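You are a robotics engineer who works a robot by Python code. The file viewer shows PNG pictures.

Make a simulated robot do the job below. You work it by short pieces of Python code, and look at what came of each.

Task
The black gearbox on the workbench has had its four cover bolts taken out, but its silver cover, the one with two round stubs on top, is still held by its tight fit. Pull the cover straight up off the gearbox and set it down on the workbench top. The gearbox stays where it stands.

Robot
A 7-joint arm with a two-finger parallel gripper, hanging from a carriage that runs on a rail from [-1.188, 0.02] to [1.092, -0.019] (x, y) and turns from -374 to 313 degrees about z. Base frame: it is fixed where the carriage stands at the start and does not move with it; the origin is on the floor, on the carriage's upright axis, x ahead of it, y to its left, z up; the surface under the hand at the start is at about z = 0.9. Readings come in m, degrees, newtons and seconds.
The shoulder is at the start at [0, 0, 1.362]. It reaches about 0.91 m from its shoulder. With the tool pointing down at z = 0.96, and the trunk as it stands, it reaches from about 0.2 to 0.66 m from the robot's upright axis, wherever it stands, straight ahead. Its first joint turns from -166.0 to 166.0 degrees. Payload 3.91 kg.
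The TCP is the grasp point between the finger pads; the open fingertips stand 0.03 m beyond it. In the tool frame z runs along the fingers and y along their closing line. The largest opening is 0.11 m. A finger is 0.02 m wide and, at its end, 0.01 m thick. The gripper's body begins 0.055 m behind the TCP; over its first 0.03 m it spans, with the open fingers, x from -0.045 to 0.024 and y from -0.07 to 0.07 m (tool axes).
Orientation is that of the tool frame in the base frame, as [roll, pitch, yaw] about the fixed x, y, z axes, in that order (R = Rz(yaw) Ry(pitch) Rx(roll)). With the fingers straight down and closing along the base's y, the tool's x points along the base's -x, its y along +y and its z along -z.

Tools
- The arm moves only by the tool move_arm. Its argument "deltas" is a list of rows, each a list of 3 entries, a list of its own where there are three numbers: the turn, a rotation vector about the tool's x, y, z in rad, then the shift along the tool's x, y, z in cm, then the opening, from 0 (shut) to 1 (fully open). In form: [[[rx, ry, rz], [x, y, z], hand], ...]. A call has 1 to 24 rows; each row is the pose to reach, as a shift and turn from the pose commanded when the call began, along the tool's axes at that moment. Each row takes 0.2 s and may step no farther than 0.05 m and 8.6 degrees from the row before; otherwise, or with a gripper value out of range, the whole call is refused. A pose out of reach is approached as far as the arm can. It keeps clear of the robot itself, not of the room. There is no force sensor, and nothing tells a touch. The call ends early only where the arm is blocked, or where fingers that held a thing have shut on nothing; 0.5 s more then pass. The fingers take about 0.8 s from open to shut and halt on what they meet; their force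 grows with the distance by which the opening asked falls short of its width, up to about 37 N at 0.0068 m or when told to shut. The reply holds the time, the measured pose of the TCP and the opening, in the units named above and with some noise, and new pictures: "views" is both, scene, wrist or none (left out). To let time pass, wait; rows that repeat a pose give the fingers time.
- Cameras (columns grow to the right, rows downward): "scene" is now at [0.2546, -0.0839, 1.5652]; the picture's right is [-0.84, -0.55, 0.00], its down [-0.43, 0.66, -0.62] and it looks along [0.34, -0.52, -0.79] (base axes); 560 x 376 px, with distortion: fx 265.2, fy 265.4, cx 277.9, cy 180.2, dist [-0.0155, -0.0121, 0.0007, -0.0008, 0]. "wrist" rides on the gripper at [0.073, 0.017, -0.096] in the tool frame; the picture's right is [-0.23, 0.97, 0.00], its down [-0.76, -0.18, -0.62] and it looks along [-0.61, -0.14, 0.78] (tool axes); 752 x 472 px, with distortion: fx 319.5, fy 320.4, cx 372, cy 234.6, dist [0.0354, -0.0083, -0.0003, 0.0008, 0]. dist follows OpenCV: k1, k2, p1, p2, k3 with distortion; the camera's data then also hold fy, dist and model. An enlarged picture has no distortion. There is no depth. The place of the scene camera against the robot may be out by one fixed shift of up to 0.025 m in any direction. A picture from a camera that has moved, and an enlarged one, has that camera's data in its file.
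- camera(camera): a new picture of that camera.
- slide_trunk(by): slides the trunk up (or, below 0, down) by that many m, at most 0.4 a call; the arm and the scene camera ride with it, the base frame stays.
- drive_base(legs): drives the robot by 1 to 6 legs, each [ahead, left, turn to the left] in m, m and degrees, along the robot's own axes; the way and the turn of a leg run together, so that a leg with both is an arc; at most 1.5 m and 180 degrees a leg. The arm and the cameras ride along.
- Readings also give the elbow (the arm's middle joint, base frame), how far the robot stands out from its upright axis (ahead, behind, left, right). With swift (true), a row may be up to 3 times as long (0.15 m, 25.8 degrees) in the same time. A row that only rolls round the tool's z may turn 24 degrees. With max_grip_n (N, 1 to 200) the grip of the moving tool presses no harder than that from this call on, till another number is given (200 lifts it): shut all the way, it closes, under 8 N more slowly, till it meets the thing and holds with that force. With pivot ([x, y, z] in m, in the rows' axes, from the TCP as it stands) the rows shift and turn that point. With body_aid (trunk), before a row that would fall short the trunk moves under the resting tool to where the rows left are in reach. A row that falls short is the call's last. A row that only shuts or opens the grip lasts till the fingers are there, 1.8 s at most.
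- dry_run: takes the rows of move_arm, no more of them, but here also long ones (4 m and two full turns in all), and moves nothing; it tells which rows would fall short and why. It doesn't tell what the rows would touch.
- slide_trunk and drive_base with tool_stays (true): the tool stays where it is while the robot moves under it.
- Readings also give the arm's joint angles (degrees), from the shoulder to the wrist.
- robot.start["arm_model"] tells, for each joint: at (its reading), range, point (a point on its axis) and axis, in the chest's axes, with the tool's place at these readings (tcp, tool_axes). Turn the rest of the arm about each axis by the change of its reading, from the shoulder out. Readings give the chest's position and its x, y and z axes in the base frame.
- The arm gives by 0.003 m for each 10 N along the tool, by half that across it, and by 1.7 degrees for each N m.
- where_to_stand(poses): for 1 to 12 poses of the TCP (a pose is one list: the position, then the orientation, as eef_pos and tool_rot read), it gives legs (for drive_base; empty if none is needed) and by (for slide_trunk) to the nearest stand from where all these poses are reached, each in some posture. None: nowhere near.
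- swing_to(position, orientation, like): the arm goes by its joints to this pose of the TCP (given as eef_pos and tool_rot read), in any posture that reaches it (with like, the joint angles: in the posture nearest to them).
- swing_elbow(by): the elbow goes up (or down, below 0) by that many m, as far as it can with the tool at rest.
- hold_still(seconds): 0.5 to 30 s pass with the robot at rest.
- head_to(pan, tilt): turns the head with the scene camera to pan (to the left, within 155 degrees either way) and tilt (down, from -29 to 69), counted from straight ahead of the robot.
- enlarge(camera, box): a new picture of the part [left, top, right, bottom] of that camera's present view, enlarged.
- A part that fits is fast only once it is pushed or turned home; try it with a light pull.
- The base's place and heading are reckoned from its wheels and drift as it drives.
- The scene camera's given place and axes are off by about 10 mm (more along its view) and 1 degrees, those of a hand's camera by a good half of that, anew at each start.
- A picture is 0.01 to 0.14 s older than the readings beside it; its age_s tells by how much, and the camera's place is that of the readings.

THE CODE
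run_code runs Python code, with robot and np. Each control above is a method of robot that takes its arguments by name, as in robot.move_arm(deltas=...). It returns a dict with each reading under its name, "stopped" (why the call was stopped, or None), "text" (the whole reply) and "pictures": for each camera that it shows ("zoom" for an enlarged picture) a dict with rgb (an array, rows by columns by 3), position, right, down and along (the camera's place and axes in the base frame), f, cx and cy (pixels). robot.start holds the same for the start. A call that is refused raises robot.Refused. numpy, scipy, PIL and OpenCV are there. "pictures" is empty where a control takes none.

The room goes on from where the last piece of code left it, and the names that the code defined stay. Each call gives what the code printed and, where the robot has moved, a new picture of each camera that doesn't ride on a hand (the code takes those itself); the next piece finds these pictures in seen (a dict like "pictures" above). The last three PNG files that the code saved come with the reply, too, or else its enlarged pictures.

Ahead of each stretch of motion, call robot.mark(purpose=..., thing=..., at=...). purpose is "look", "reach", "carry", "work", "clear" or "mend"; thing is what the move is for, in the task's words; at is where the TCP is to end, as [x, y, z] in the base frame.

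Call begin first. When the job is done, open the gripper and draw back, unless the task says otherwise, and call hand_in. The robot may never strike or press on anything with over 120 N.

Request:
begin()

```text
The code runs in /workdir/runs/start0.
time: 0.0
eef_pos: [0.22, -0.3331, 1.2877]
tool_rot: [-179.9, 0.0, 180.0]
opening: 0.1098
joint angles: [2.8, 84.1, 64.4, 119.2, -97.6, -115.2, -122.3]
elbow: [0.3507, -0.0532, 1.3407]
trunk travel left (down, up): [-0.284, 0.296]
robot x, y, heading: [0.0003, -0.0006, -0.2]
stands out: [0.426, 0.094, 0.094, 0.403]
chest position: [-0.0002, -0.0003, 1.3617]
chest axes: [[1.0, 0.0, 0.0], [0.0, 1.0, 0.0], [0.0, 0.0, 1.0]]
head pan, tilt: [-57.0, 51.8]
at 0 s; pictures: scene
```

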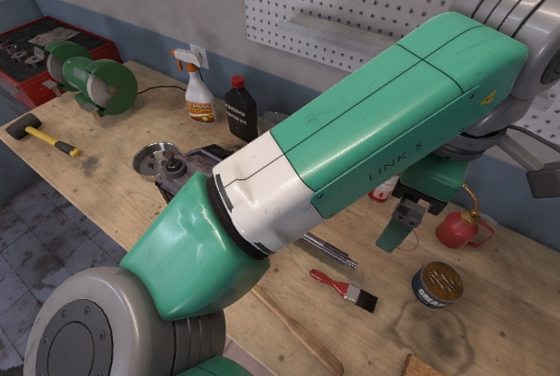

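```python
from PIL import Image
print(robot.start.keys())
print(robot.start['text'])
print(robot.start['arm_model'])
r=robot.camera(camera='wrist')
w=r['pictures']['wrist']
print({k:v for k,v in w.items() if k!='rgb'})
Image.fromarray(w['rgb']).save('w0.png')
r=robot.enlarge(camera='scene',box=[110,110,260,230])
z=r['pictures']['zoom']
print({k:v for k,v in z.items() if k!='rgb'})
Image.fromarray(z['rgb']).save('z0.png')
s0=robot.start['pictures']['scene']
print({k:v for k,v in s0.items() if k!='rgb'})
Image.fromarray(s0['rgb']).resize((1120,752),Image.LANCZOS).save('s0.png')
```

```text
dict_keys(['stopped', 'text', 'time', 'eef_pos', 'tool_rot', 'opening', 'joint angles', 'elbow', 'trunk travel left (down, up)', 'robot x, y, heading', 'stands out', 'chest position', 'chest axes', 'head pan, tilt', 'pictures', 'arm_model'])
time: 0.0
eef_pos: [0.22, -0.3331, 1.2877]
tool_rot: [-179.9, 0.0, 180.0]
opening: 0.1098
joint angles: [2.8, 84.1, 64.4, 119.2, -97.6, -115.2, -122.3]
elbow: [0.3507, -0.0532, 1.3407]
trunk travel left (down, up): [-0.284, 0.296]
robot x, y, heading: [0.0003, -0.0006, -0.2]
stands out: [0.426, 0.094, 0.094, 0.403]
chest position: [-0.0002, -0.0003, 1.3617]
chest axes: [[1.0, 0.0, 0.0], [0.0, 1.0, 0.0], [0.0, 0.0, 1.0]]
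head pan, tilt: [-57.0, 51.8]
{'at': [2.76, 84.12, 64.44, 119.16, -97.62, -115.17, -122.29], 'range': [[-164.0, 164.0], [-66.0, 124.0], [-147.0, 147.0], [2.0, 147.0], [-164.0, 164.0], [-115.0, 115.0], [-172.0, 172.0]], 'point': [[0.0, 0.0, 0.1028], [0.0, 0.0, 0.0], [0.106, -0.0051, -0.0109], [0.3533, -0.051, -0.0203], [0.3326, -0.1534, 0.031], [0.2193, -0.3326, 0.1304], [0.2194, -0.3326, 0.0604]], 'axis': [[0.0, 0.0, -1.0], [-0.0482, -0.9988, 0.0], [0.9936, -0.048, -0.1025], [-0.1131, -0.4264, -0.8974], [-0.4836, -0.7654, 0.4246], [-0.8453, 0.5343, 0.0004], [0.0, 0.0008, -1.0]], 'slides': [False, False, False, False, False, False, False], 'tcp': [0.2194, -0.3325, -0.0746], 'tool_axes': [[-1.0, 0.0, 0.0], [0.0, 1.0, 0.0008], [0.0, 0.0008, -1.0]]}
{'position': array([ 0.1465, -0.3154,  1.3839]), 'right': array([0.2272, 0.9738, 0.0013]), 'down': array([ 0.762 , -0.1786,  0.6225]), 'along': array([ 0.6064, -0.1404, -0.7826]), 'f': 319.5, 'cx': 372.0, 'cy': 234.6, 'fy': 320.4, 'dist': array([ 0.0354, -0.0083, -0.0003,  0.0008,  0.    ]), 'model': 'radial', 'age_s': 0.125}
{'position': array([ 0.2546, -0.0839,  1.5652]), 'right': array([-0.8383, -0.5452,  0.    ]), 'down': array([-0.4288,  0.6592, -0.6177]), 'along': array([ 0.3368, -0.5178, -0.7864]), 'f': 823.1, 'cx': 570.6, 'cy': 220.0, 'age_s': 0.103}
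{'position': array([ 0.2546, -0.0839,  1.5652]), 'right': array([-0.8383, -0.5452,  0.    ]), 'down': array([-0.4288,  0.6592, -0.6177]), 'along': array([ 0.3368, -0.5178, -0.7864]), 'f': 265.2, 'cx': 277.9, 'cy': 180.2, 'fy': 265.4, 'dist': array([-0.0155, -0.0121,  0.0007, -0.0008,  0.    ]), 'model': 'radial', 'age_s': 0.103}
at 0 s; pictures: w0.png, z0.png, s0.png
```

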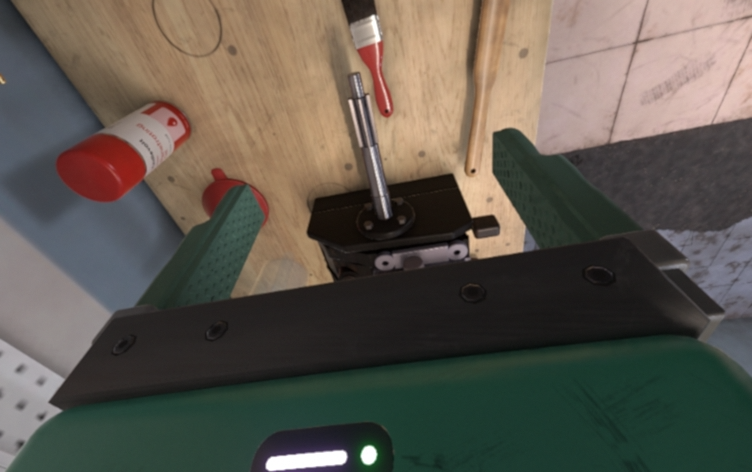

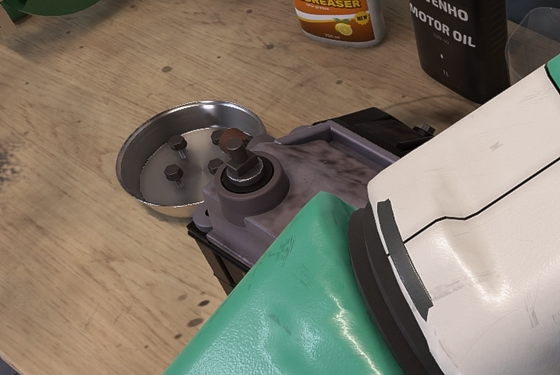

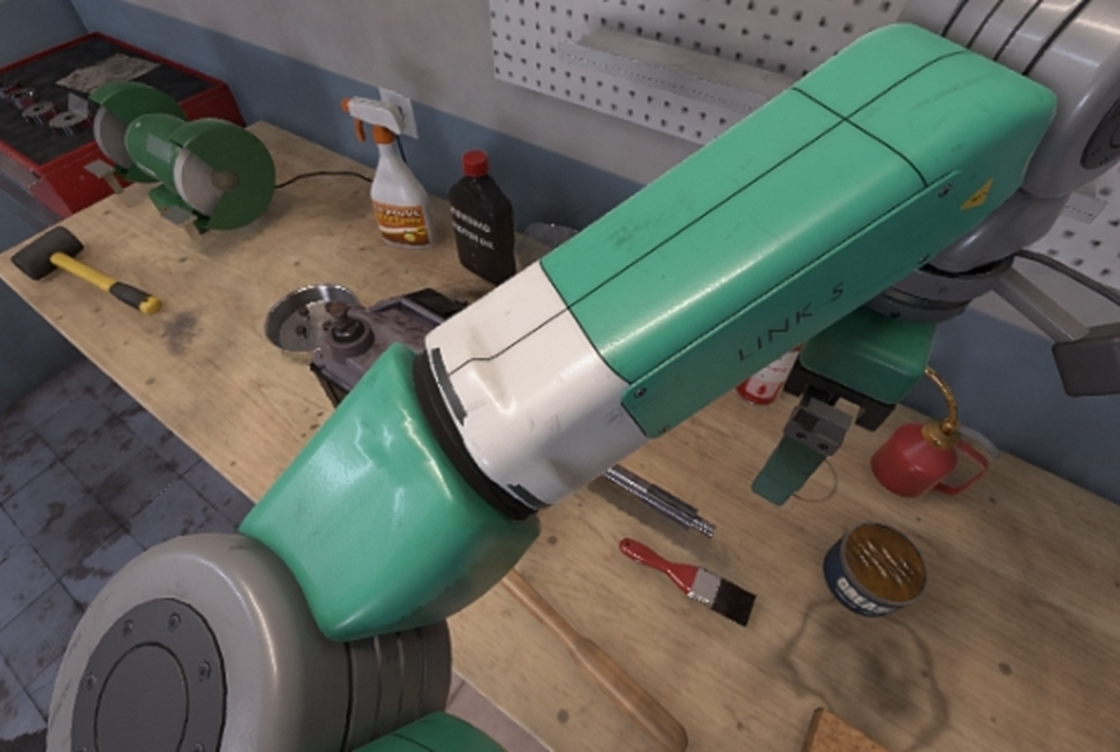

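```python
import cv2
from scipy.spatial.transform import Rotation as Rot
def ray(p,u,v):
    f=p['f']; fy=p.get('fy',f)
    if 'dist' in p and p['dist'] is not None:
        K=np.array([[f,0,p['cx']],[0,fy,p['cy']],[0,0,1.]])
        x,y=cv2.undistortPoints(np.array([[[u,v]]],float),K,np.array(p['dist'],float))[0,0]
    else:
        x=(u-p['cx'])/f; y=(v-p['cy'])/fy
    d=np.array(p['along'])+x*np.array(p['right'])+y*np.array(p['down'])
    return np.array(p['position']),d/np.linalg.norm(d)
def onz(p,u,v,z):
    o,d=ray(p,u,v); return o+d*(z-o[2])/d[2]
def proj(p,X):
    d=np.array(X,float)-np.array(p['position'])
    x=d@p['right']/(d@p['along']); y=d@p['down']/(d@p['along'])
    if 'dist' in p and p['dist'] is not None:
        k1,k2,p1,p2,k3=p['dist']; r2=x*x+y*y; s=1+k1*r2+k2*r2**2+k3*r2**3
        x,y=x*s+2*p1*x*y+p2*(r2+2*x*x), y*s+p1*(r2+2*y*y)+2*p2*x*y
    return np.array([p['cx']+p['f']*x,p['cy']+p.get('fy',p['f'])*y])
def tri(*obs):
    A=np.zeros((3,3));b=np.zeros(3);R=[]
    for p,u,v in obs:
        o,d=ray(p,u,v);M=np.eye(3)-np.outer(d,d);A+=M;b+=M@o;R.append((o,M))
    X=np.linalg.solve(A,b)
    return X,[float(np.linalg.norm(M@(X-o))) for o,M in R]
def save(p,n,s=1):
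    im=Image.fromarray(p['rgb'])
    if s!=1: im=im.resize((int(im.width*s),int(im.height*s)),Image.LANCZOS)
    im.save(n)
np.set_printoptions(precision=4,suppress=True)
w0=w; z0=z
zw0=robot.enlarge(camera='wrist',box=[290,160,510,300])['pictures']['zoom']
save(zw0,'zw0.png',1.5)
for zz in (0.9,1.0,1.05,1.1):
    print(zz,onz(z0,232,140,zz),onz(w0,413,262,zz),onz(w0,385,262,zz),onz(w0,457,251,zz))
print(onz(w0,315,199,.9),onz(w0,453,174,.9), onz(w0,550,10,.9),onz(w0,525,240,.9))
print(onz(s0,10,145,.9),onz(s0,260,360,.9))
```

```text
0.9 [ 0.917  -0.4114  0.9   ] [ 0.6114 -0.3359  0.9   ] [ 0.5982 -0.3924  0.9   ] [ 0.6014 -0.2453  0.9   ]
1.0 [ 0.8174 -0.3621  1.    ] [ 0.5153 -0.3316  1.    ] [ 0.5048 -0.3765  1.    ] [ 0.5074 -0.2598  1.    ]
1.05 [ 0.7676 -0.3375  1.05  ] [ 0.4673 -0.3295  1.05  ] [ 0.4582 -0.3685  1.05  ] [ 0.4604 -0.267   1.05  ]
1.1 [ 0.7179 -0.3129  1.1   ] [ 0.4193 -0.3274  1.1   ] [ 0.4115 -0.3606  1.1   ] [ 0.4134 -0.2743  1.1   ]
[ 0.4199 -0.4825  0.9   ] [ 0.4264 -0.2406  0.9   ] [ 0.2299 -0.1106  0.9   ] [ 0.6025 -0.1154  0.9   ]
[ 1.4574 -0.1228  0.9   ] [ 0.31   -0.1007  0.9   ]
at 0 s; pictures: zw0.png
```

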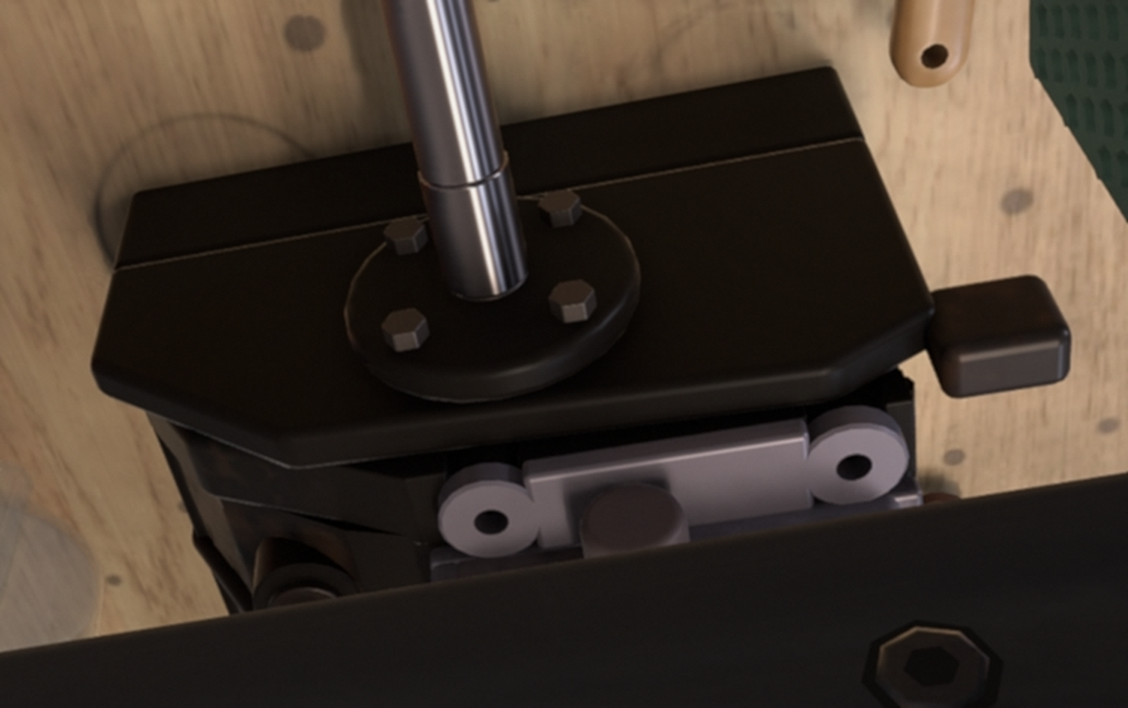

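```python
robot.mark(purpose='reach',thing='silver cover',at=[0.51,-0.338,1.288])
r=robot.drive_base(legs=[[0.29,0,0]])
print(r['text'])
s1=r['pictures']['scene']
w1=robot.camera(camera='wrist')['pictures']['wrist']
save(w1,'w1.png',1.5); save(s1,'s1.png',2)
```

```text
time: 2.1
eef_pos: [0.5067, -0.3376, 1.2881]
tool_rot: [180.0, 0.1, -179.8]
opening: 0.1098
joint angles: [2.8, 84.1, 64.4, 119.2, -97.6, -115.2, -122.3]
elbow: [0.6428, -0.0534, 1.3411]
trunk travel left (down, up): [-0.284, 0.296]
robot x, y, heading: [0.2853, -0.0037, 0.0]
stands out: [0.426, 0.094, 0.094, 0.403]
chest position: [0.2864, -0.0049, 1.3619]
chest axes: [[1.0, 0.0028, 0.0], [-0.0028, 1.0, 0.0], [0.0, 0.0, 1.0]]
head pan, tilt: [-57.0, 51.8]
at 2 s; pictures: scene, w1.png, s1.png
```

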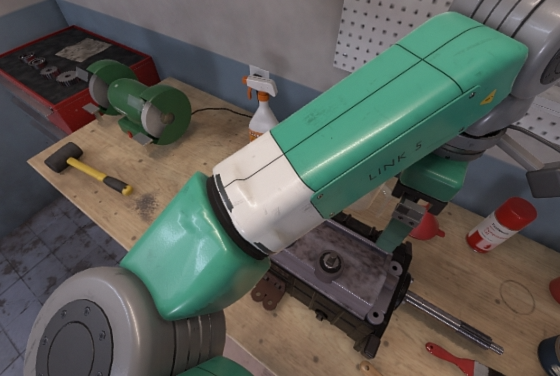

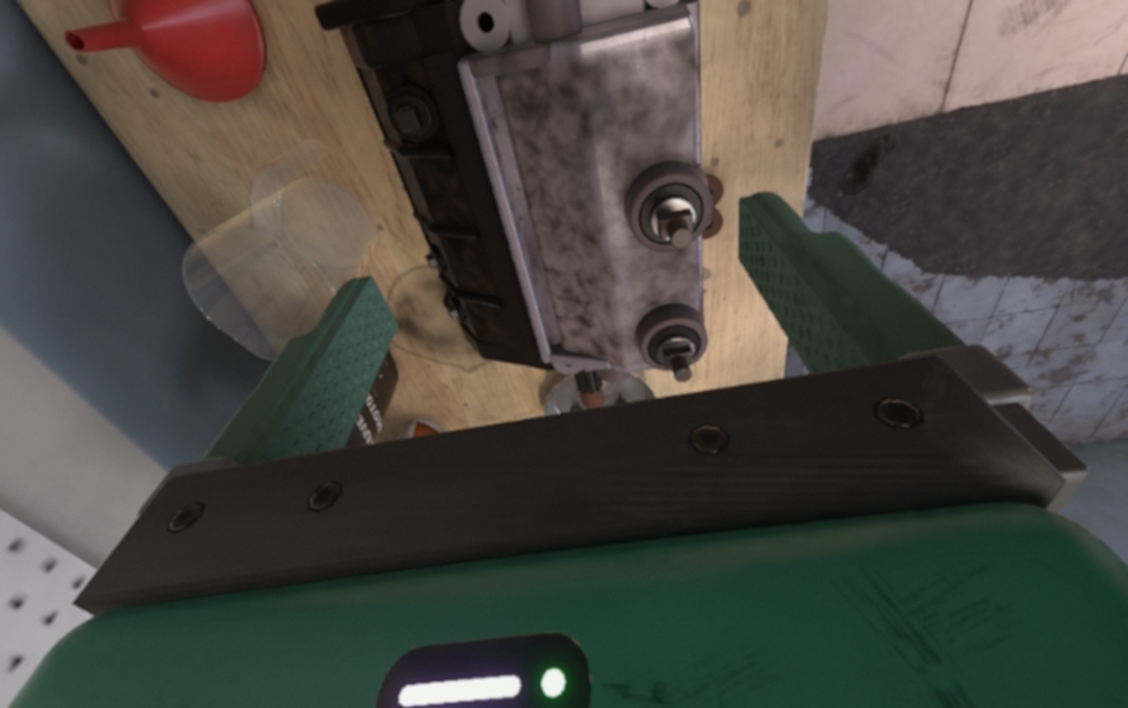

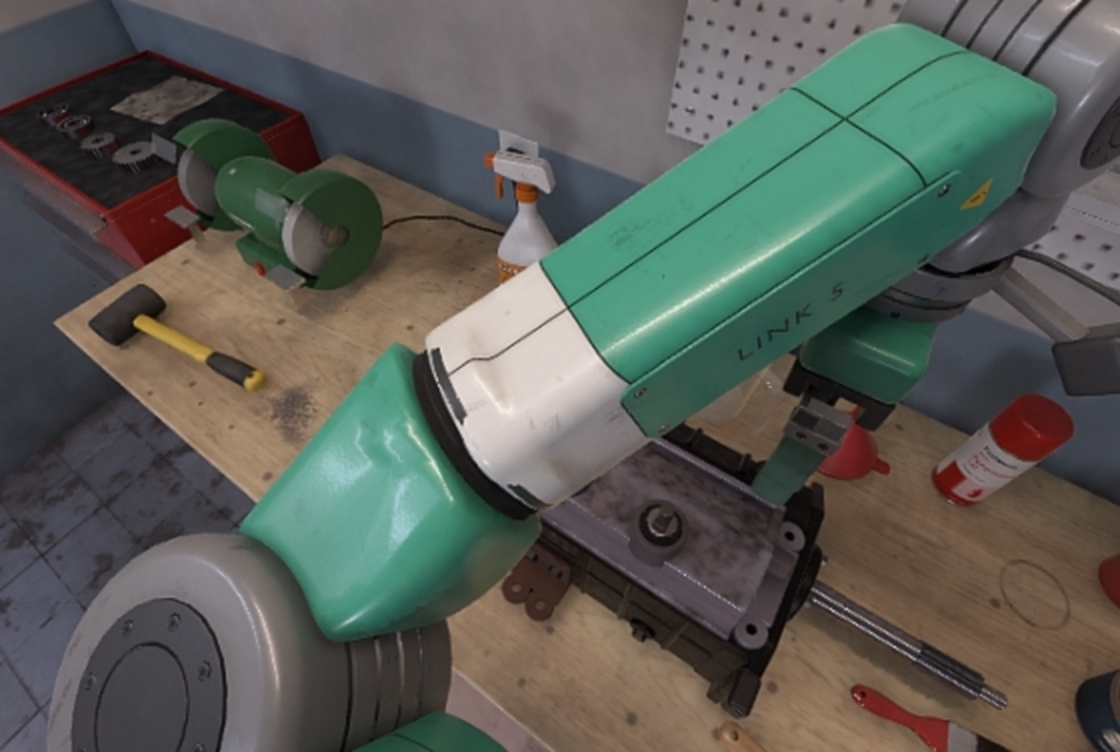

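```python
zw1=robot.enlarge(camera='wrist',box=[200,0,630,270])['pictures']['zoom']
zw1b=robot.enlarge(camera='wrist',box=[330,100,590,265])['pictures']['zoom']
zs1=robot.enlarge(camera='scene',box=[240,205,440,345])['pictures']['zoom']
save(zw1,'a.png',1.5);save(zw1b,'b.png',1.5);save(zs1,'c.png',2)
print(zw1['rgb'].shape,zw1b['rgb'].shape,zs1['rgb'].shape)
```

```text
(472, 752, 3) (472, 752, 3) (375, 560, 3)
at 2 s; pictures: a.png, b.png, c.png
```

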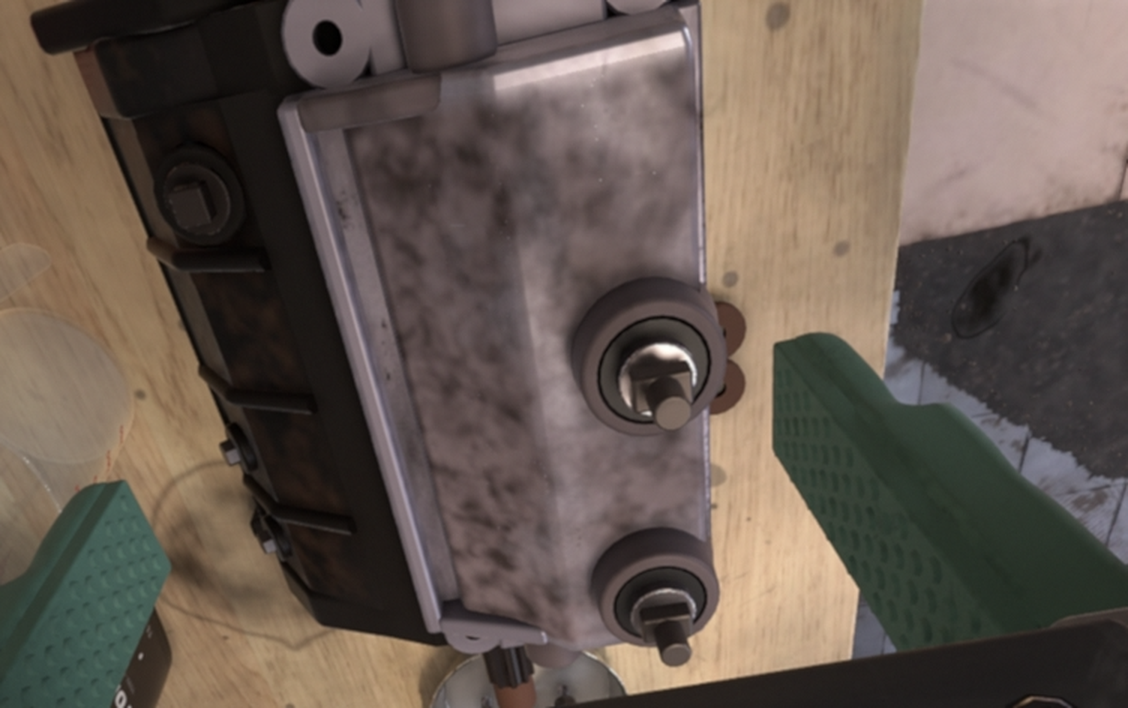

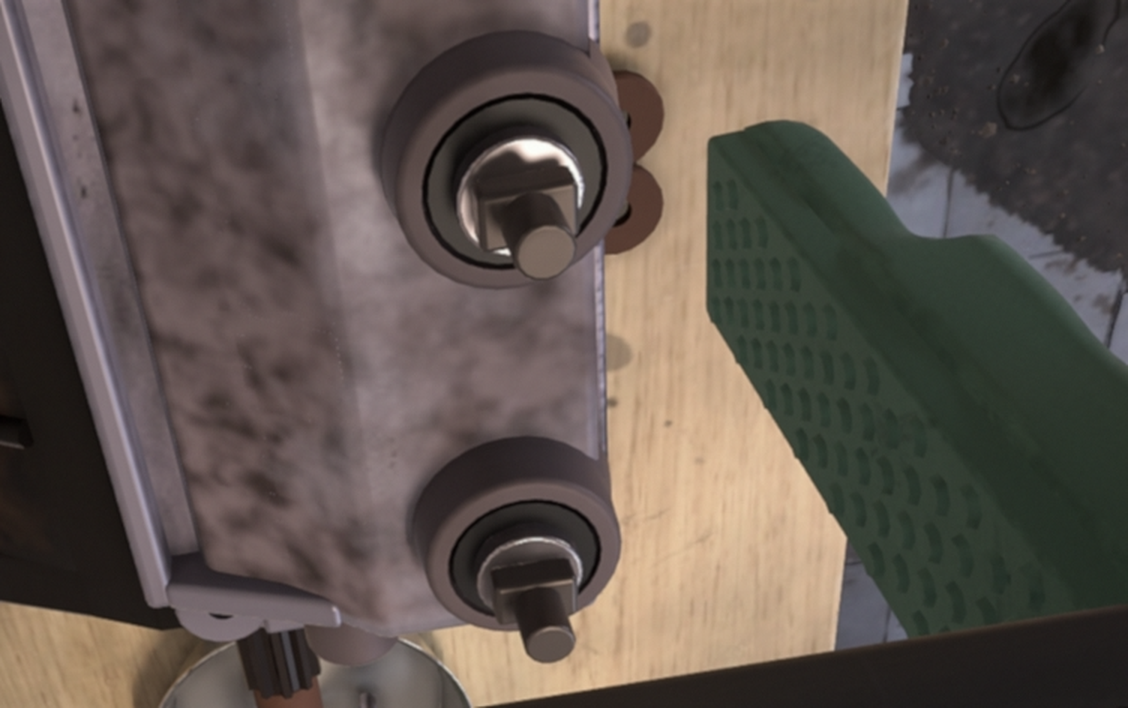

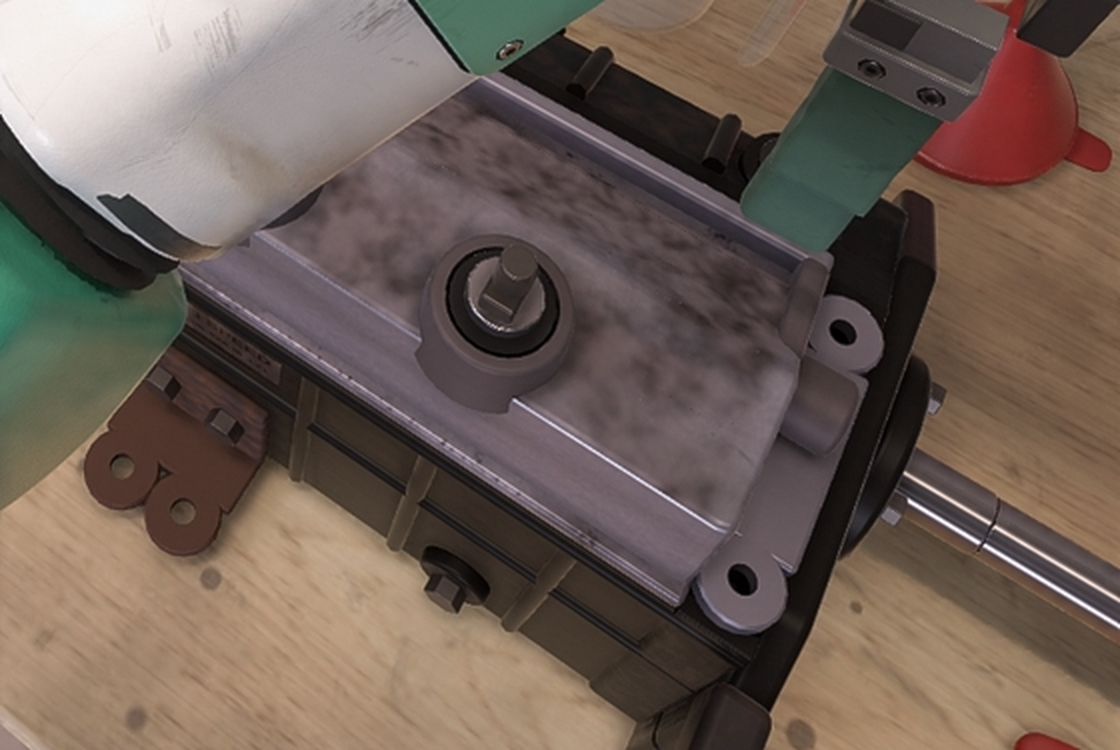

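```python
def P(p,u,v,s): return (p,(u+.5)/s-.5,(v+.5)/s-.5)
print('A top',tri(P(zw1b,545,251,1.5),P(zs1,518,262,2)))
print('B top',tri(P(zw1b,550,643,1.5),(z0,233,144)))
print('hole1 ww',tri(P(zw0,491,521,1.5),P(zw1,327,38,1.5)))
print('hole1 all',tri(P(zw0,491,521,1.5),P(zw1,327,38,1.5),P(zs1,842,332,2)))
print('hole1 w1s',tri(P(zw1,327,38,1.5),P(zs1,842,332,2)))
print('hole2',tri(P(zw0,854,467,1.5),P(zs1,742,579,2)))
print('A ring',tri(P(zw1b,515,181,1.5),P(zs1,502,302,2)))
print('B ring',tri(P(zw1b,525,558,1.5),(z0,246,176)))
print('knot',tri(P(zw1,841,248,1.5),P(zs1,136,718,2)),tri(P(zw1,730,279,1.5),P(zs1,210,578,2)),tri(P(zw1,778,15,1.5),P(zw0,1017,202,1.5),P(zs1,798,733,2)))
print('knot ww',tri(P(zw1,778,15,1.5),P(zw0,1017,202,1.5)),tri(P(zw1,841,248,1.5),P(zw0,1108,425,1.5)),tri(P(zw1,730,279,1.5),P(zw0,954,457,1.5)))
save(z0,'a.png',2)
```

```text
A top (array([ 0.5584, -0.281 ,  1.1485]), [0.0015818263465440015, 0.0015818263465439914])
B top (array([ 0.6586, -0.2849,  1.1497]), [0.0045062455678750845, 0.004506245567875224])
hole1 ww (array([ 0.4505, -0.365 ,  1.0602]), [0.001953240754789596, 0.001953240754789633])
hole1 all (array([ 0.4515, -0.3651,  1.0586]), [0.0021303730517404757, 0.0020290462590062805, 0.0007329606983443282])
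hole1 w1s (array([ 0.4515, -0.3637,  1.0595]), [0.0010411388473122278, 0.0010411388473120773])
hole2 (array([ 0.4541, -0.267 ,  1.0583]), [0.0016703750989007756, 0.0016703750989007409])
A ring (array([ 0.5583, -0.2805,  1.1168]), [0.0014477480387075918, 0.0014477480387075639])
B ring (array([ 0.6594, -0.2843,  1.117 ]), [0.004367278362069784, 0.004367278362069665])
knot (array([ 0.6187, -0.1359,  0.8779]), [0.00012023821048220129, 0.00012023821048207903]) (array([ 0.622 , -0.1979,  0.8787]), [0.00014223278968764514, 0.00014223278968767894]) (array([ 0.4362, -0.2233,  1.0302]), [0.04387556928624845, 0.031589532671755884, 0.0246455227688968])
knot ww (array([ 0.4977, -0.1779,  0.8934]), [0.0018167224225251353, 0.0018167224225251446]) (array([ 0.613 , -0.1433,  0.8931]), [0.0017488672254036344, 0.0017488672254037001]) (array([ 0.6164, -0.2031,  0.8928]), [0.0018570511368496225, 0.0018570511368495842])
at 2 s; pictures: a.png
```

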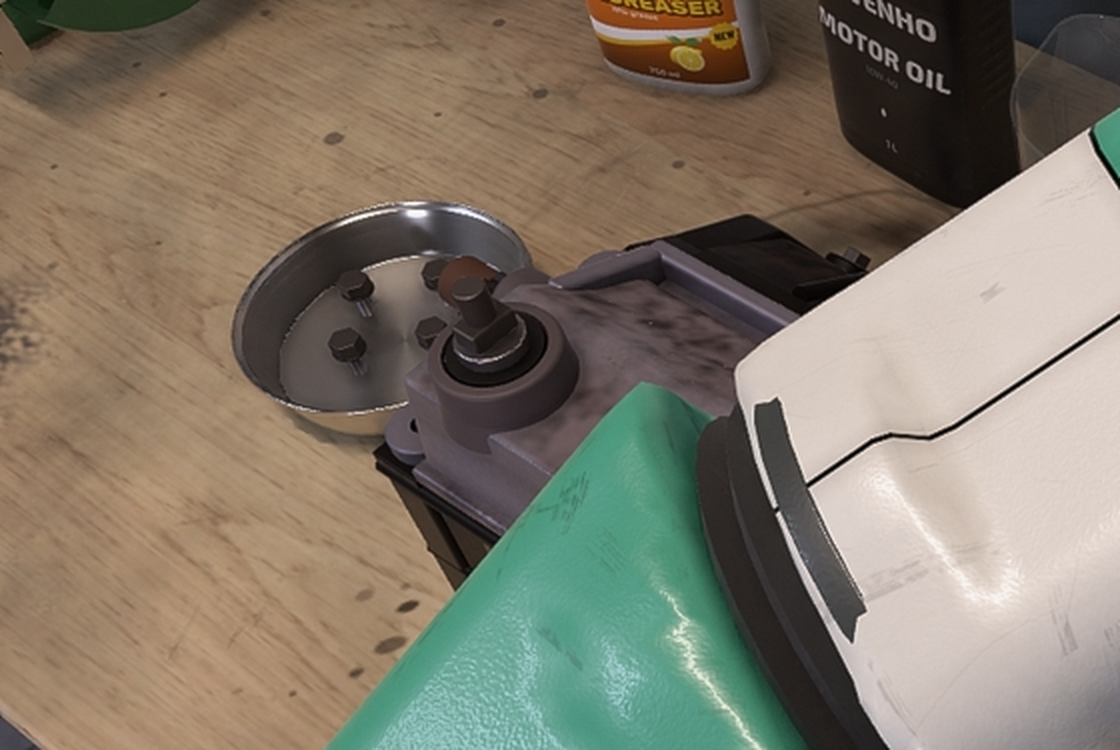

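```python
zsA=robot.enlarge(camera='scene',box=[285,232,378,294])['pictures']['zoom']
zwA=robot.enlarge(camera='wrist',box=[385,98,511,177])['pictures']['zoom']
save(zsA,'a.png',2);save(zwA,'b.png',1.5)
def ortho(p,z,x0,x1,y0,y1,res=0.001):
    xs=np.arange(x0,x1,res); ys=np.arange(y1,y0,-res)
    X,Y=np.meshgrid(xs,ys)
    d=np.stack([X,Y,np.full_like(X,z)],-1)-p['position']
    a=d@p['along']; x=d@p['right']/a; y=d@p['down']/a
    if 'dist' in p:
        k1,k2,p1,p2,k3=p['dist']; r2=x*x+y*y; s=1+k1*r2+k2*r2**2
        bad=r2>3
        x,y=x*s+2*p1*x*y+p2*(r2+2*x*x), y*s+p1*(r2+2*y*y)+2*p2*x*y
        x[bad]=99
    u=p['cx']+p['f']*x; v=p['cy']+p.get('fy',p['f'])*y
    u[a<=0]=-99
    im=cv2.remap(np.ascontiguousarray(p['rgb']),u.astype('f4'),v.astype('f4'),cv2.INTER_CUBIC)
    return im
def grid(im,x0,x1,y0,y1,res,step):
    im=im.copy()
    for x in np.arange(np.ceil(x0/step)*step,x1,step):
        u=int(round((x-x0)/res)); cv2.line(im,(u,0),(u,im.shape[0]),(0,255,255),1); cv2.putText(im,'%.2f'%x,(u+2,12),0,.4,(255,255,0))
    for y in np.arange(np.ceil(y0/step)*step,y1,step):
        v=int(round((y1-y)/res)); cv2.line(im,(0,v),(im.shape[1],v),(0,255,255),1); cv2.putText(im,'%.2f'%y,(2,v-2),0,.4,(255,255,0))
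    return im
b=(0.40,0.76,-0.44,-0.20,0.0004)
Image.fromarray(np.vstack([grid(ortho(zw1,1.059,*b),*b,0.05),grid(ortho(zs1,1.059,*b),*b,0.05)])).save('c.png')
```

```text
at 2 s; pictures: a.png, b.png, c.png
```

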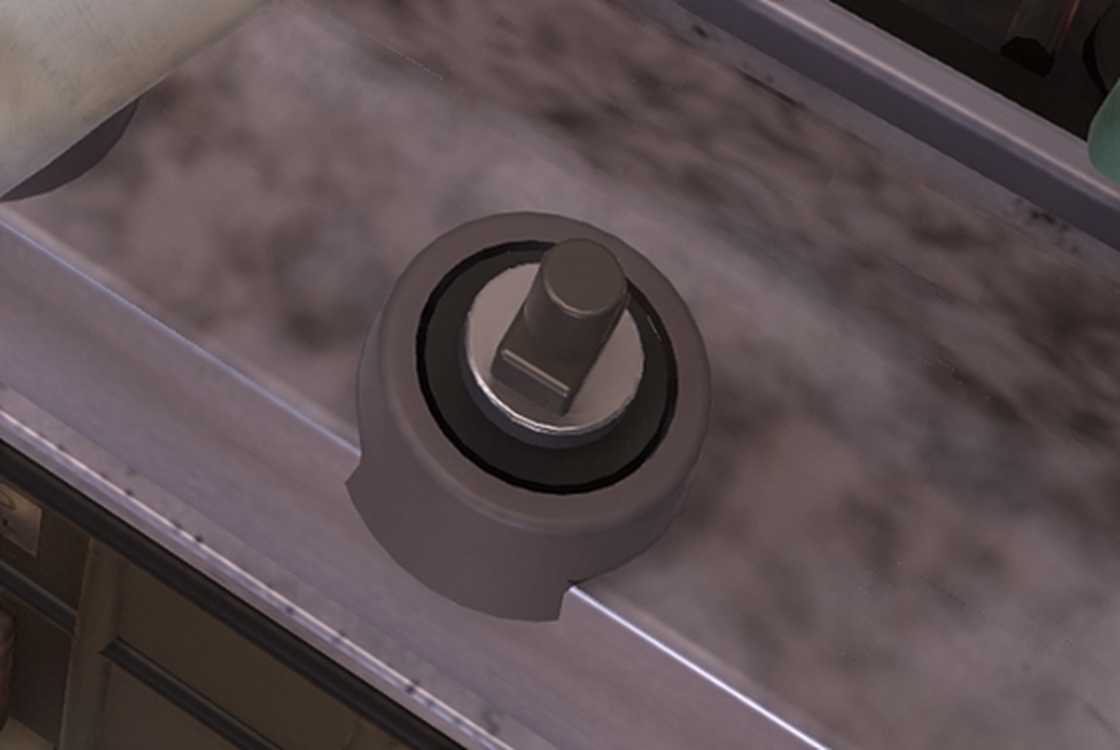

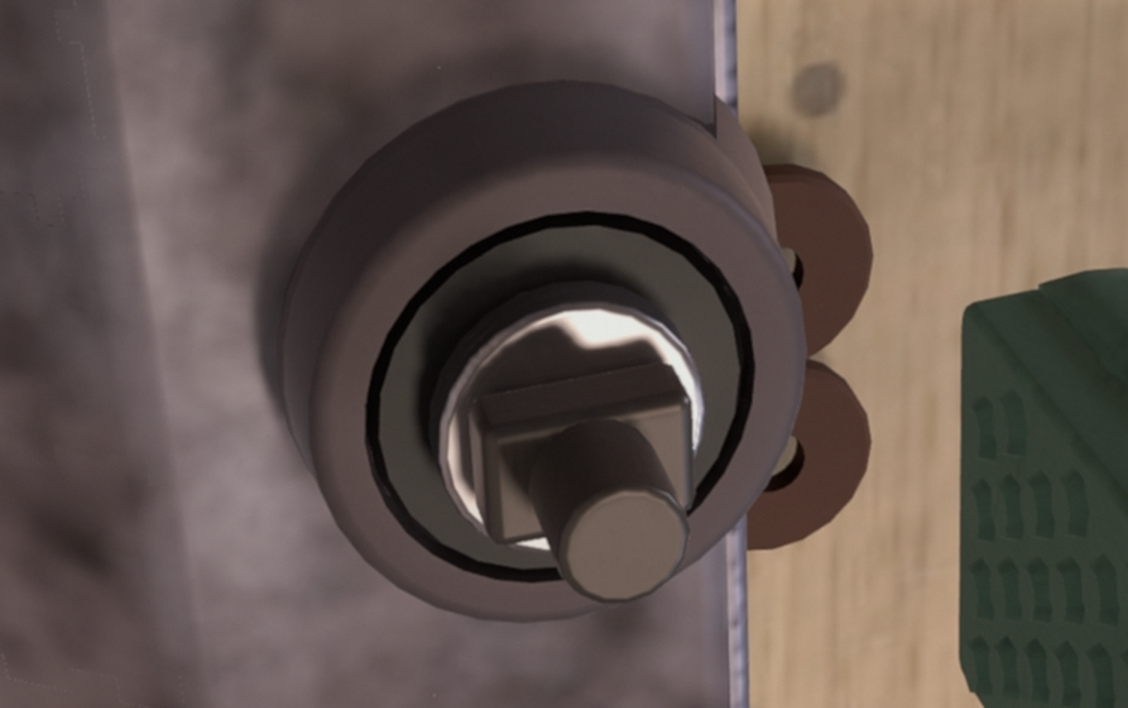

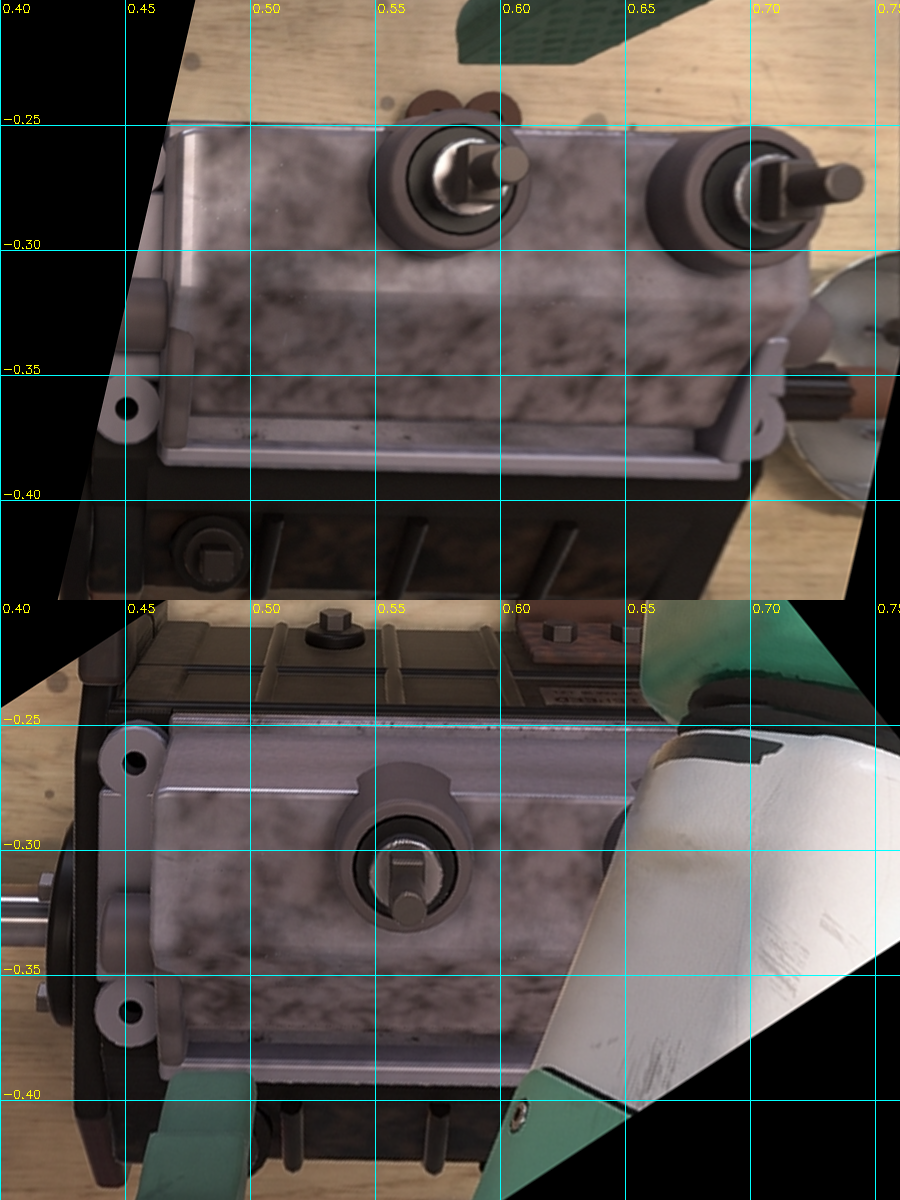

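```python
b=(-0.4,1.55,-0.9,0.0,0.0015)
Image.fromarray(np.vstack([grid(ortho(s0,.89,*b),*b,0.1),grid(ortho(s1,.89,*b),*b,0.1)])).save('a.png')
Image.fromarray(np.vstack([grid(ortho(w0,.893,*b),*b,0.1),grid(ortho(w1,.893,*b),*b,0.1)])).save('b.png')
print('notch corner',tri(P(zsA,570,583,2),P(zwA,717,133,1.5)))
print('top corner',tri(P(zs1,724,529,2),P(zw1,686,45,1.5)))
print('pin',tri(P(zsA,583,278,2),P(zwA,623,545,1.5)))
print('ring',tri(P(zsA,547,367,2),P(zwA,559,397,1.5)))
def circ(im,p,c,r,s,col):
    for t in np.linspace(0,2*np.pi,90):
        q=(proj(p,[c[0]+r*np.cos(t),c[1]+r*np.sin(t),c[2]])+.5)*s-.5
        cv2.circle(im,(int(q[0]),int(q[1])),1,col,-1)
ims=[]
for p,s in((zsA,2),(zwA,1120/752)):
    im=cv2.resize(p['rgb'],None,fx=s,fy=s,interpolation=cv2.INTER_CUBIC)
    circ(im,p,[.5583,-.2805,1.1168],.0175,s,(255,0,0))
    circ(im,p,[.5583,-.2805,1.114],.0228,s,(0,255,0))
    circ(im,p,[.5583,-.2805,1.098],.025,s,(0,255,255))
    ims.append(im)
Image.fromarray(np.vstack(ims)).save('c.png')
```

```text
notch corner (array([ 0.542 , -0.261 ,  1.1008]), [0.0009022608337851409, 0.0009022608337852304])
top corner (array([ 0.4714, -0.2611,  1.1017]), [0.000773006512418753, 0.0007730065124187976])
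pin (array([ 0.5582, -0.2808,  1.1488]), [0.001221010007983942, 0.0012210100079839787])
ring (array([ 0.558 , -0.2806,  1.1171]), [0.0012350676353270807, 0.0012350676353270831])
at 2 s; pictures: a.png, b.png, c.png
```

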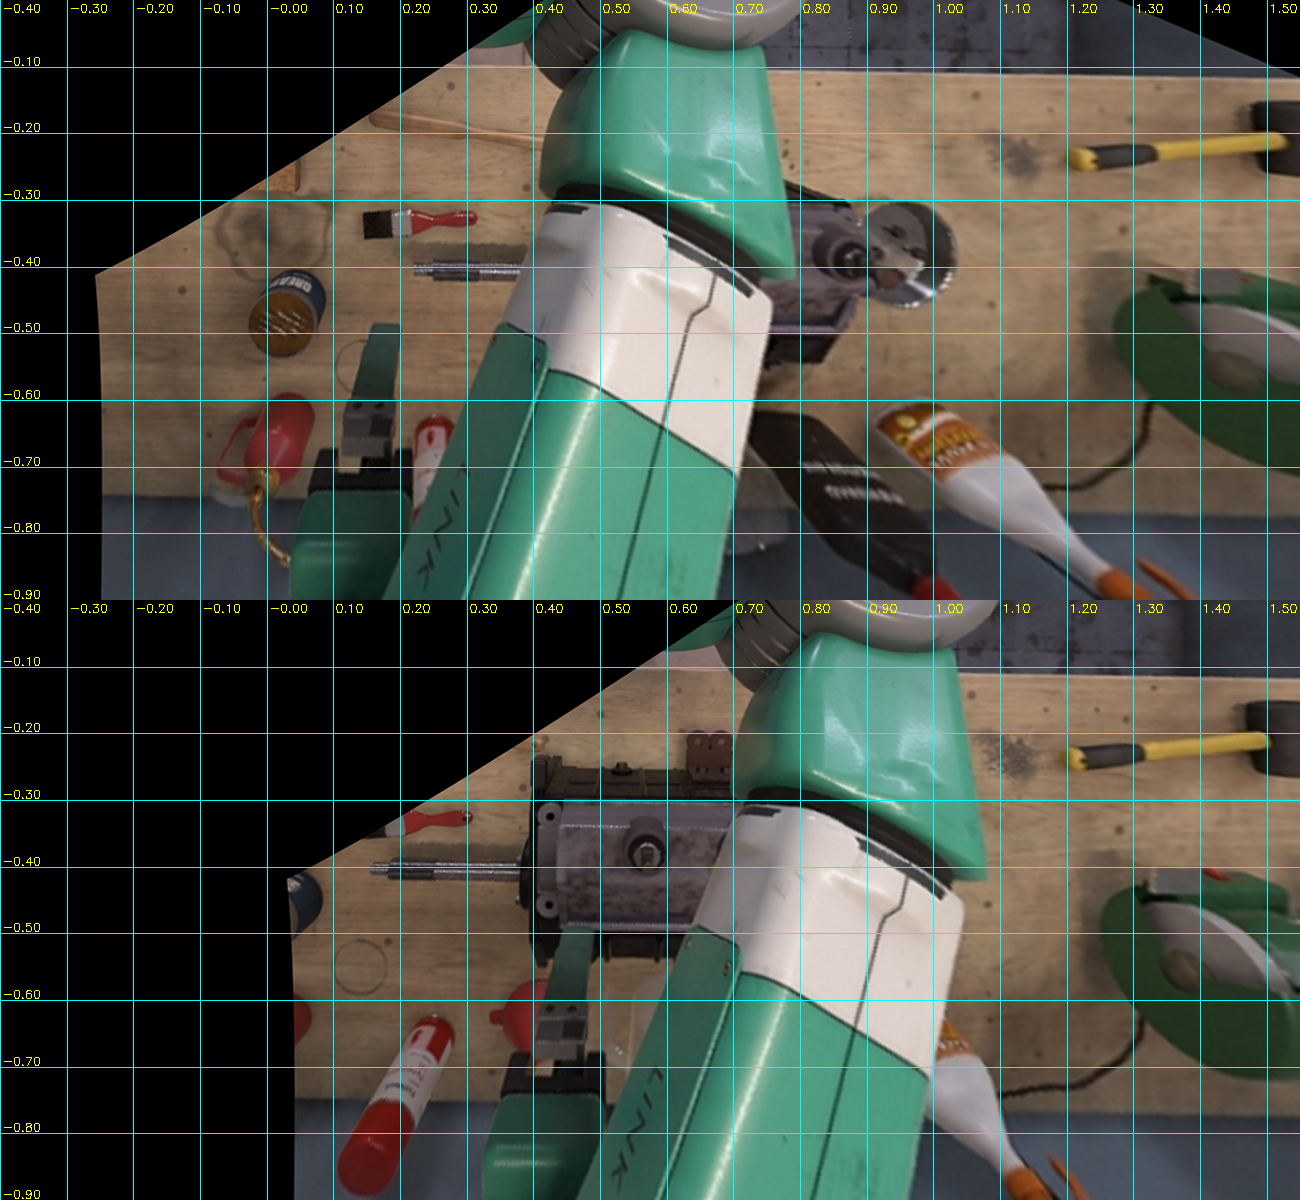

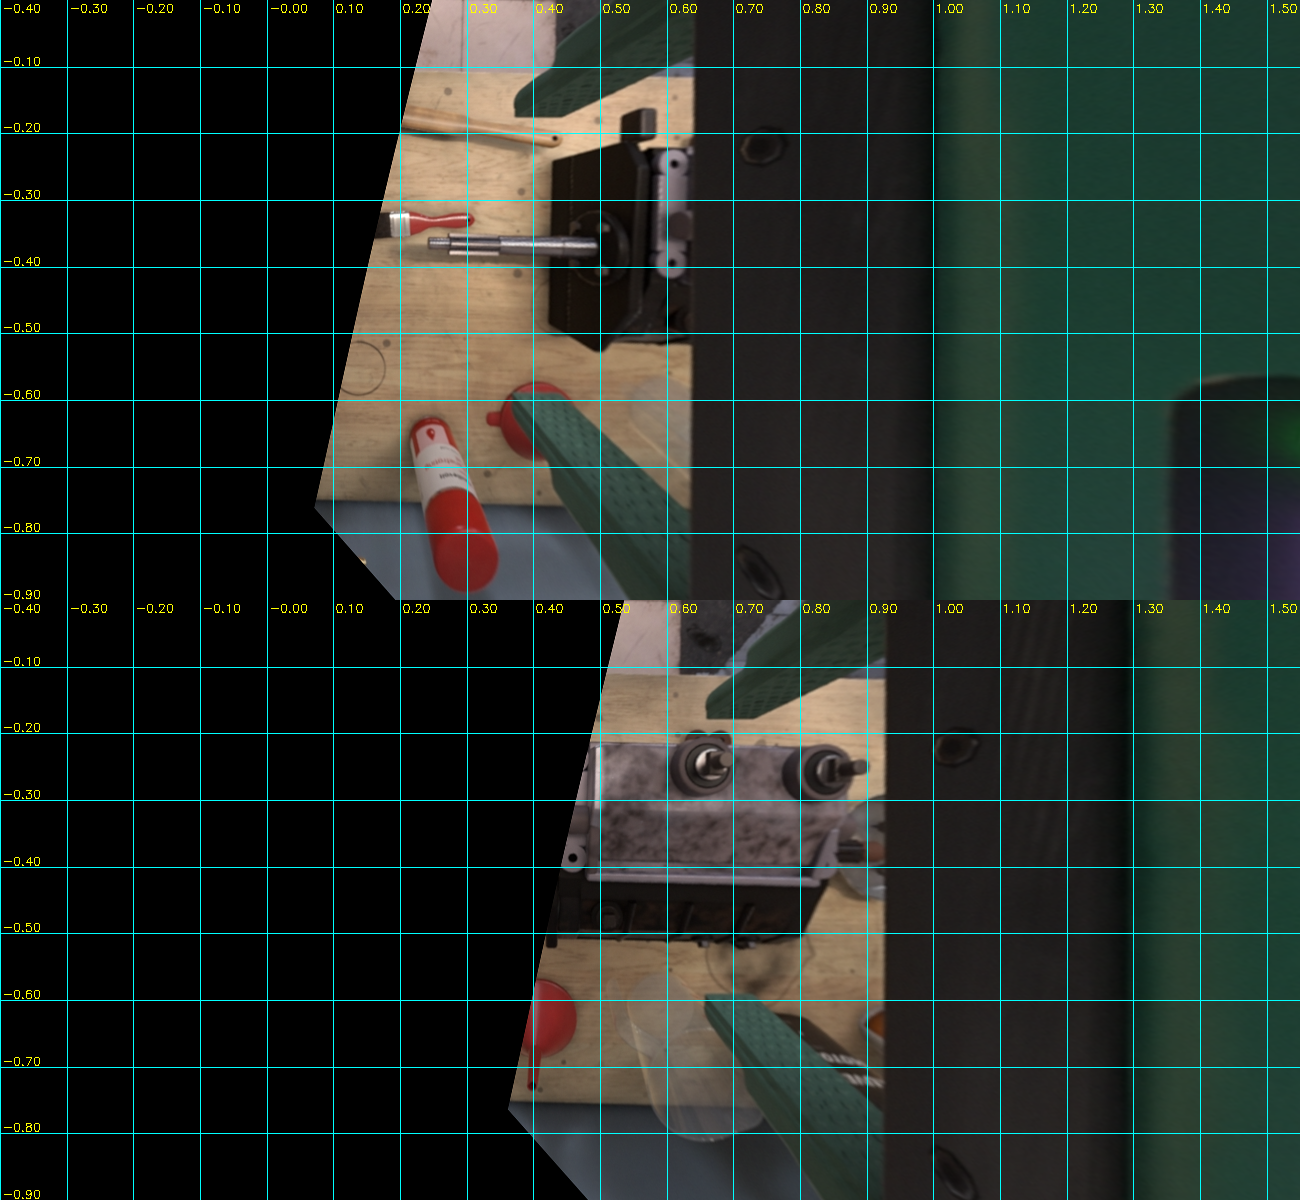

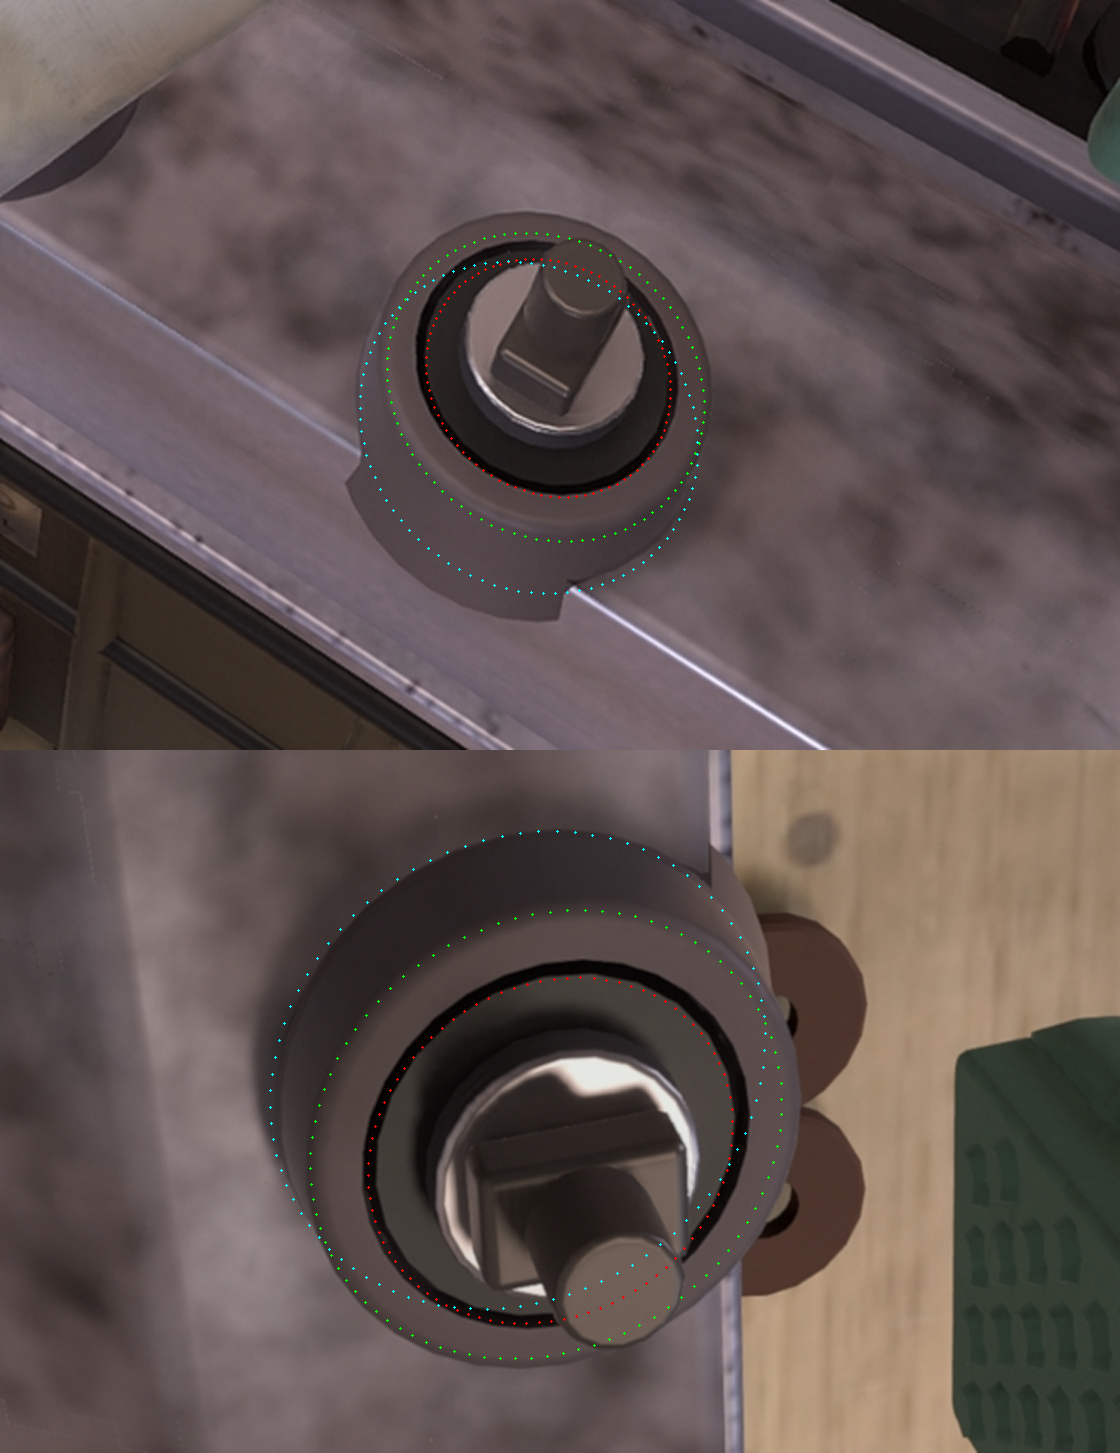

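```python
def Rdown(yaw): return Rot.from_euler('z',yaw,degrees=True)*Rot.from_matrix(np.diag([-1.,1,-1]))
def pose(r): return np.array(r['eef_pos'],float),Rot.from_euler('xyz',r['tool_rot'],degrees=True)
def ease(n):
    t=np.arange(1,n+1)/n; return t*t*(3-2*t)
def rows_from(p0,R0,ps,Rs,hs):
    return [[(R0.inv()*R).as_rotvec().tolist(),(R0.inv().apply(p-p0)*100).tolist(),float(h)] for p,R,h in zip(ps,Rs,hs)]
def line(p0,R0,p1,R1,h0,h1,n):
    s=ease(n); dv=(R1*R0.inv()).as_rotvec(); p1=np.array(p1,float)
    return rows_from(p0,R0,[p0+(p1-p0)*k for k in s],[Rot.from_rotvec(dv*k)*R0 for k in s],[h0+(h1-h0)*k for k in s])
cp,cR=pose(r)
print(cp)
YAW=25
rows=line(cp,cR,[0.558,-0.2806,1.195],Rdown(YAW),1,0.72,7)
print(robot.dry_run(deltas=rows+rows_from(cp,cR,[np.array([0.558,-0.2806,1.132]),np.array([0.558,-0.2806,1.27])],[Rdown(YAW)]*2,[.72]*2))['text'])
```

```text
[ 0.5067 -0.3376  1.2881]
every row is in reach
at 2 s; pictures: scene
```

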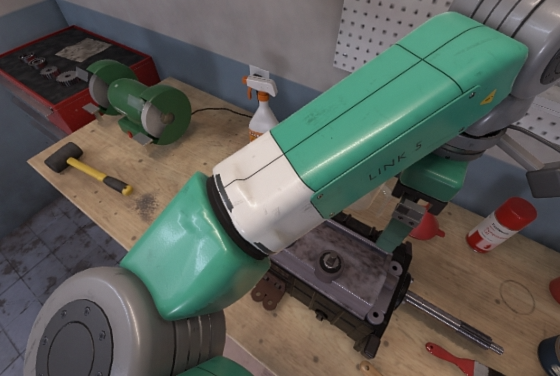

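```python
robot.mark(purpose='reach',thing='silver cover',at=[0.558,-0.2806,1.133])
r=robot.move_arm(deltas=rows,views='both')
print(r['text'])
cp,cR=np.array([0.558,-0.2806,1.195]),Rdown(YAW)
r2=r
w2=r['pictures']['wrist']; s2=r['pictures']['scene']
save(w2,'a.png',1.5)
zw2=robot.enlarge(camera='wrist',box=[220,40,520,228])['pictures']['zoom']
save(zw2,'b.png',1.5)
```

```text
time: 4.0
eef_pos: [0.5598, -0.2781, 1.1937]
tool_rot: [179.7, -0.2, -155.2]
opening: 0.0806
joint angles: [-15.6, 89.2, 83.3, 125.4, -93.6, -95.8, -134.7]
elbow: [0.6384, 0.0575, 1.3602]
joints allow a turn about the tool's z of: [300.0, -40.0]
trunk travel left (down, up): [-0.284, 0.296]
robot x, y, heading: [0.287, -0.0032, 0.0]
stands out: [0.417, 0.094, 0.129, 0.336]
chest position: [0.2886, -0.004, 1.3626]
chest axes: [[1.0, 0.0028, 0.0], [-0.0028, 1.0, 0.0001], [0.0, -0.0001, 1.0]]
head pan, tilt: [-57.0, 51.8]
at 4 s; pictures: scene, a.png, b.png
```

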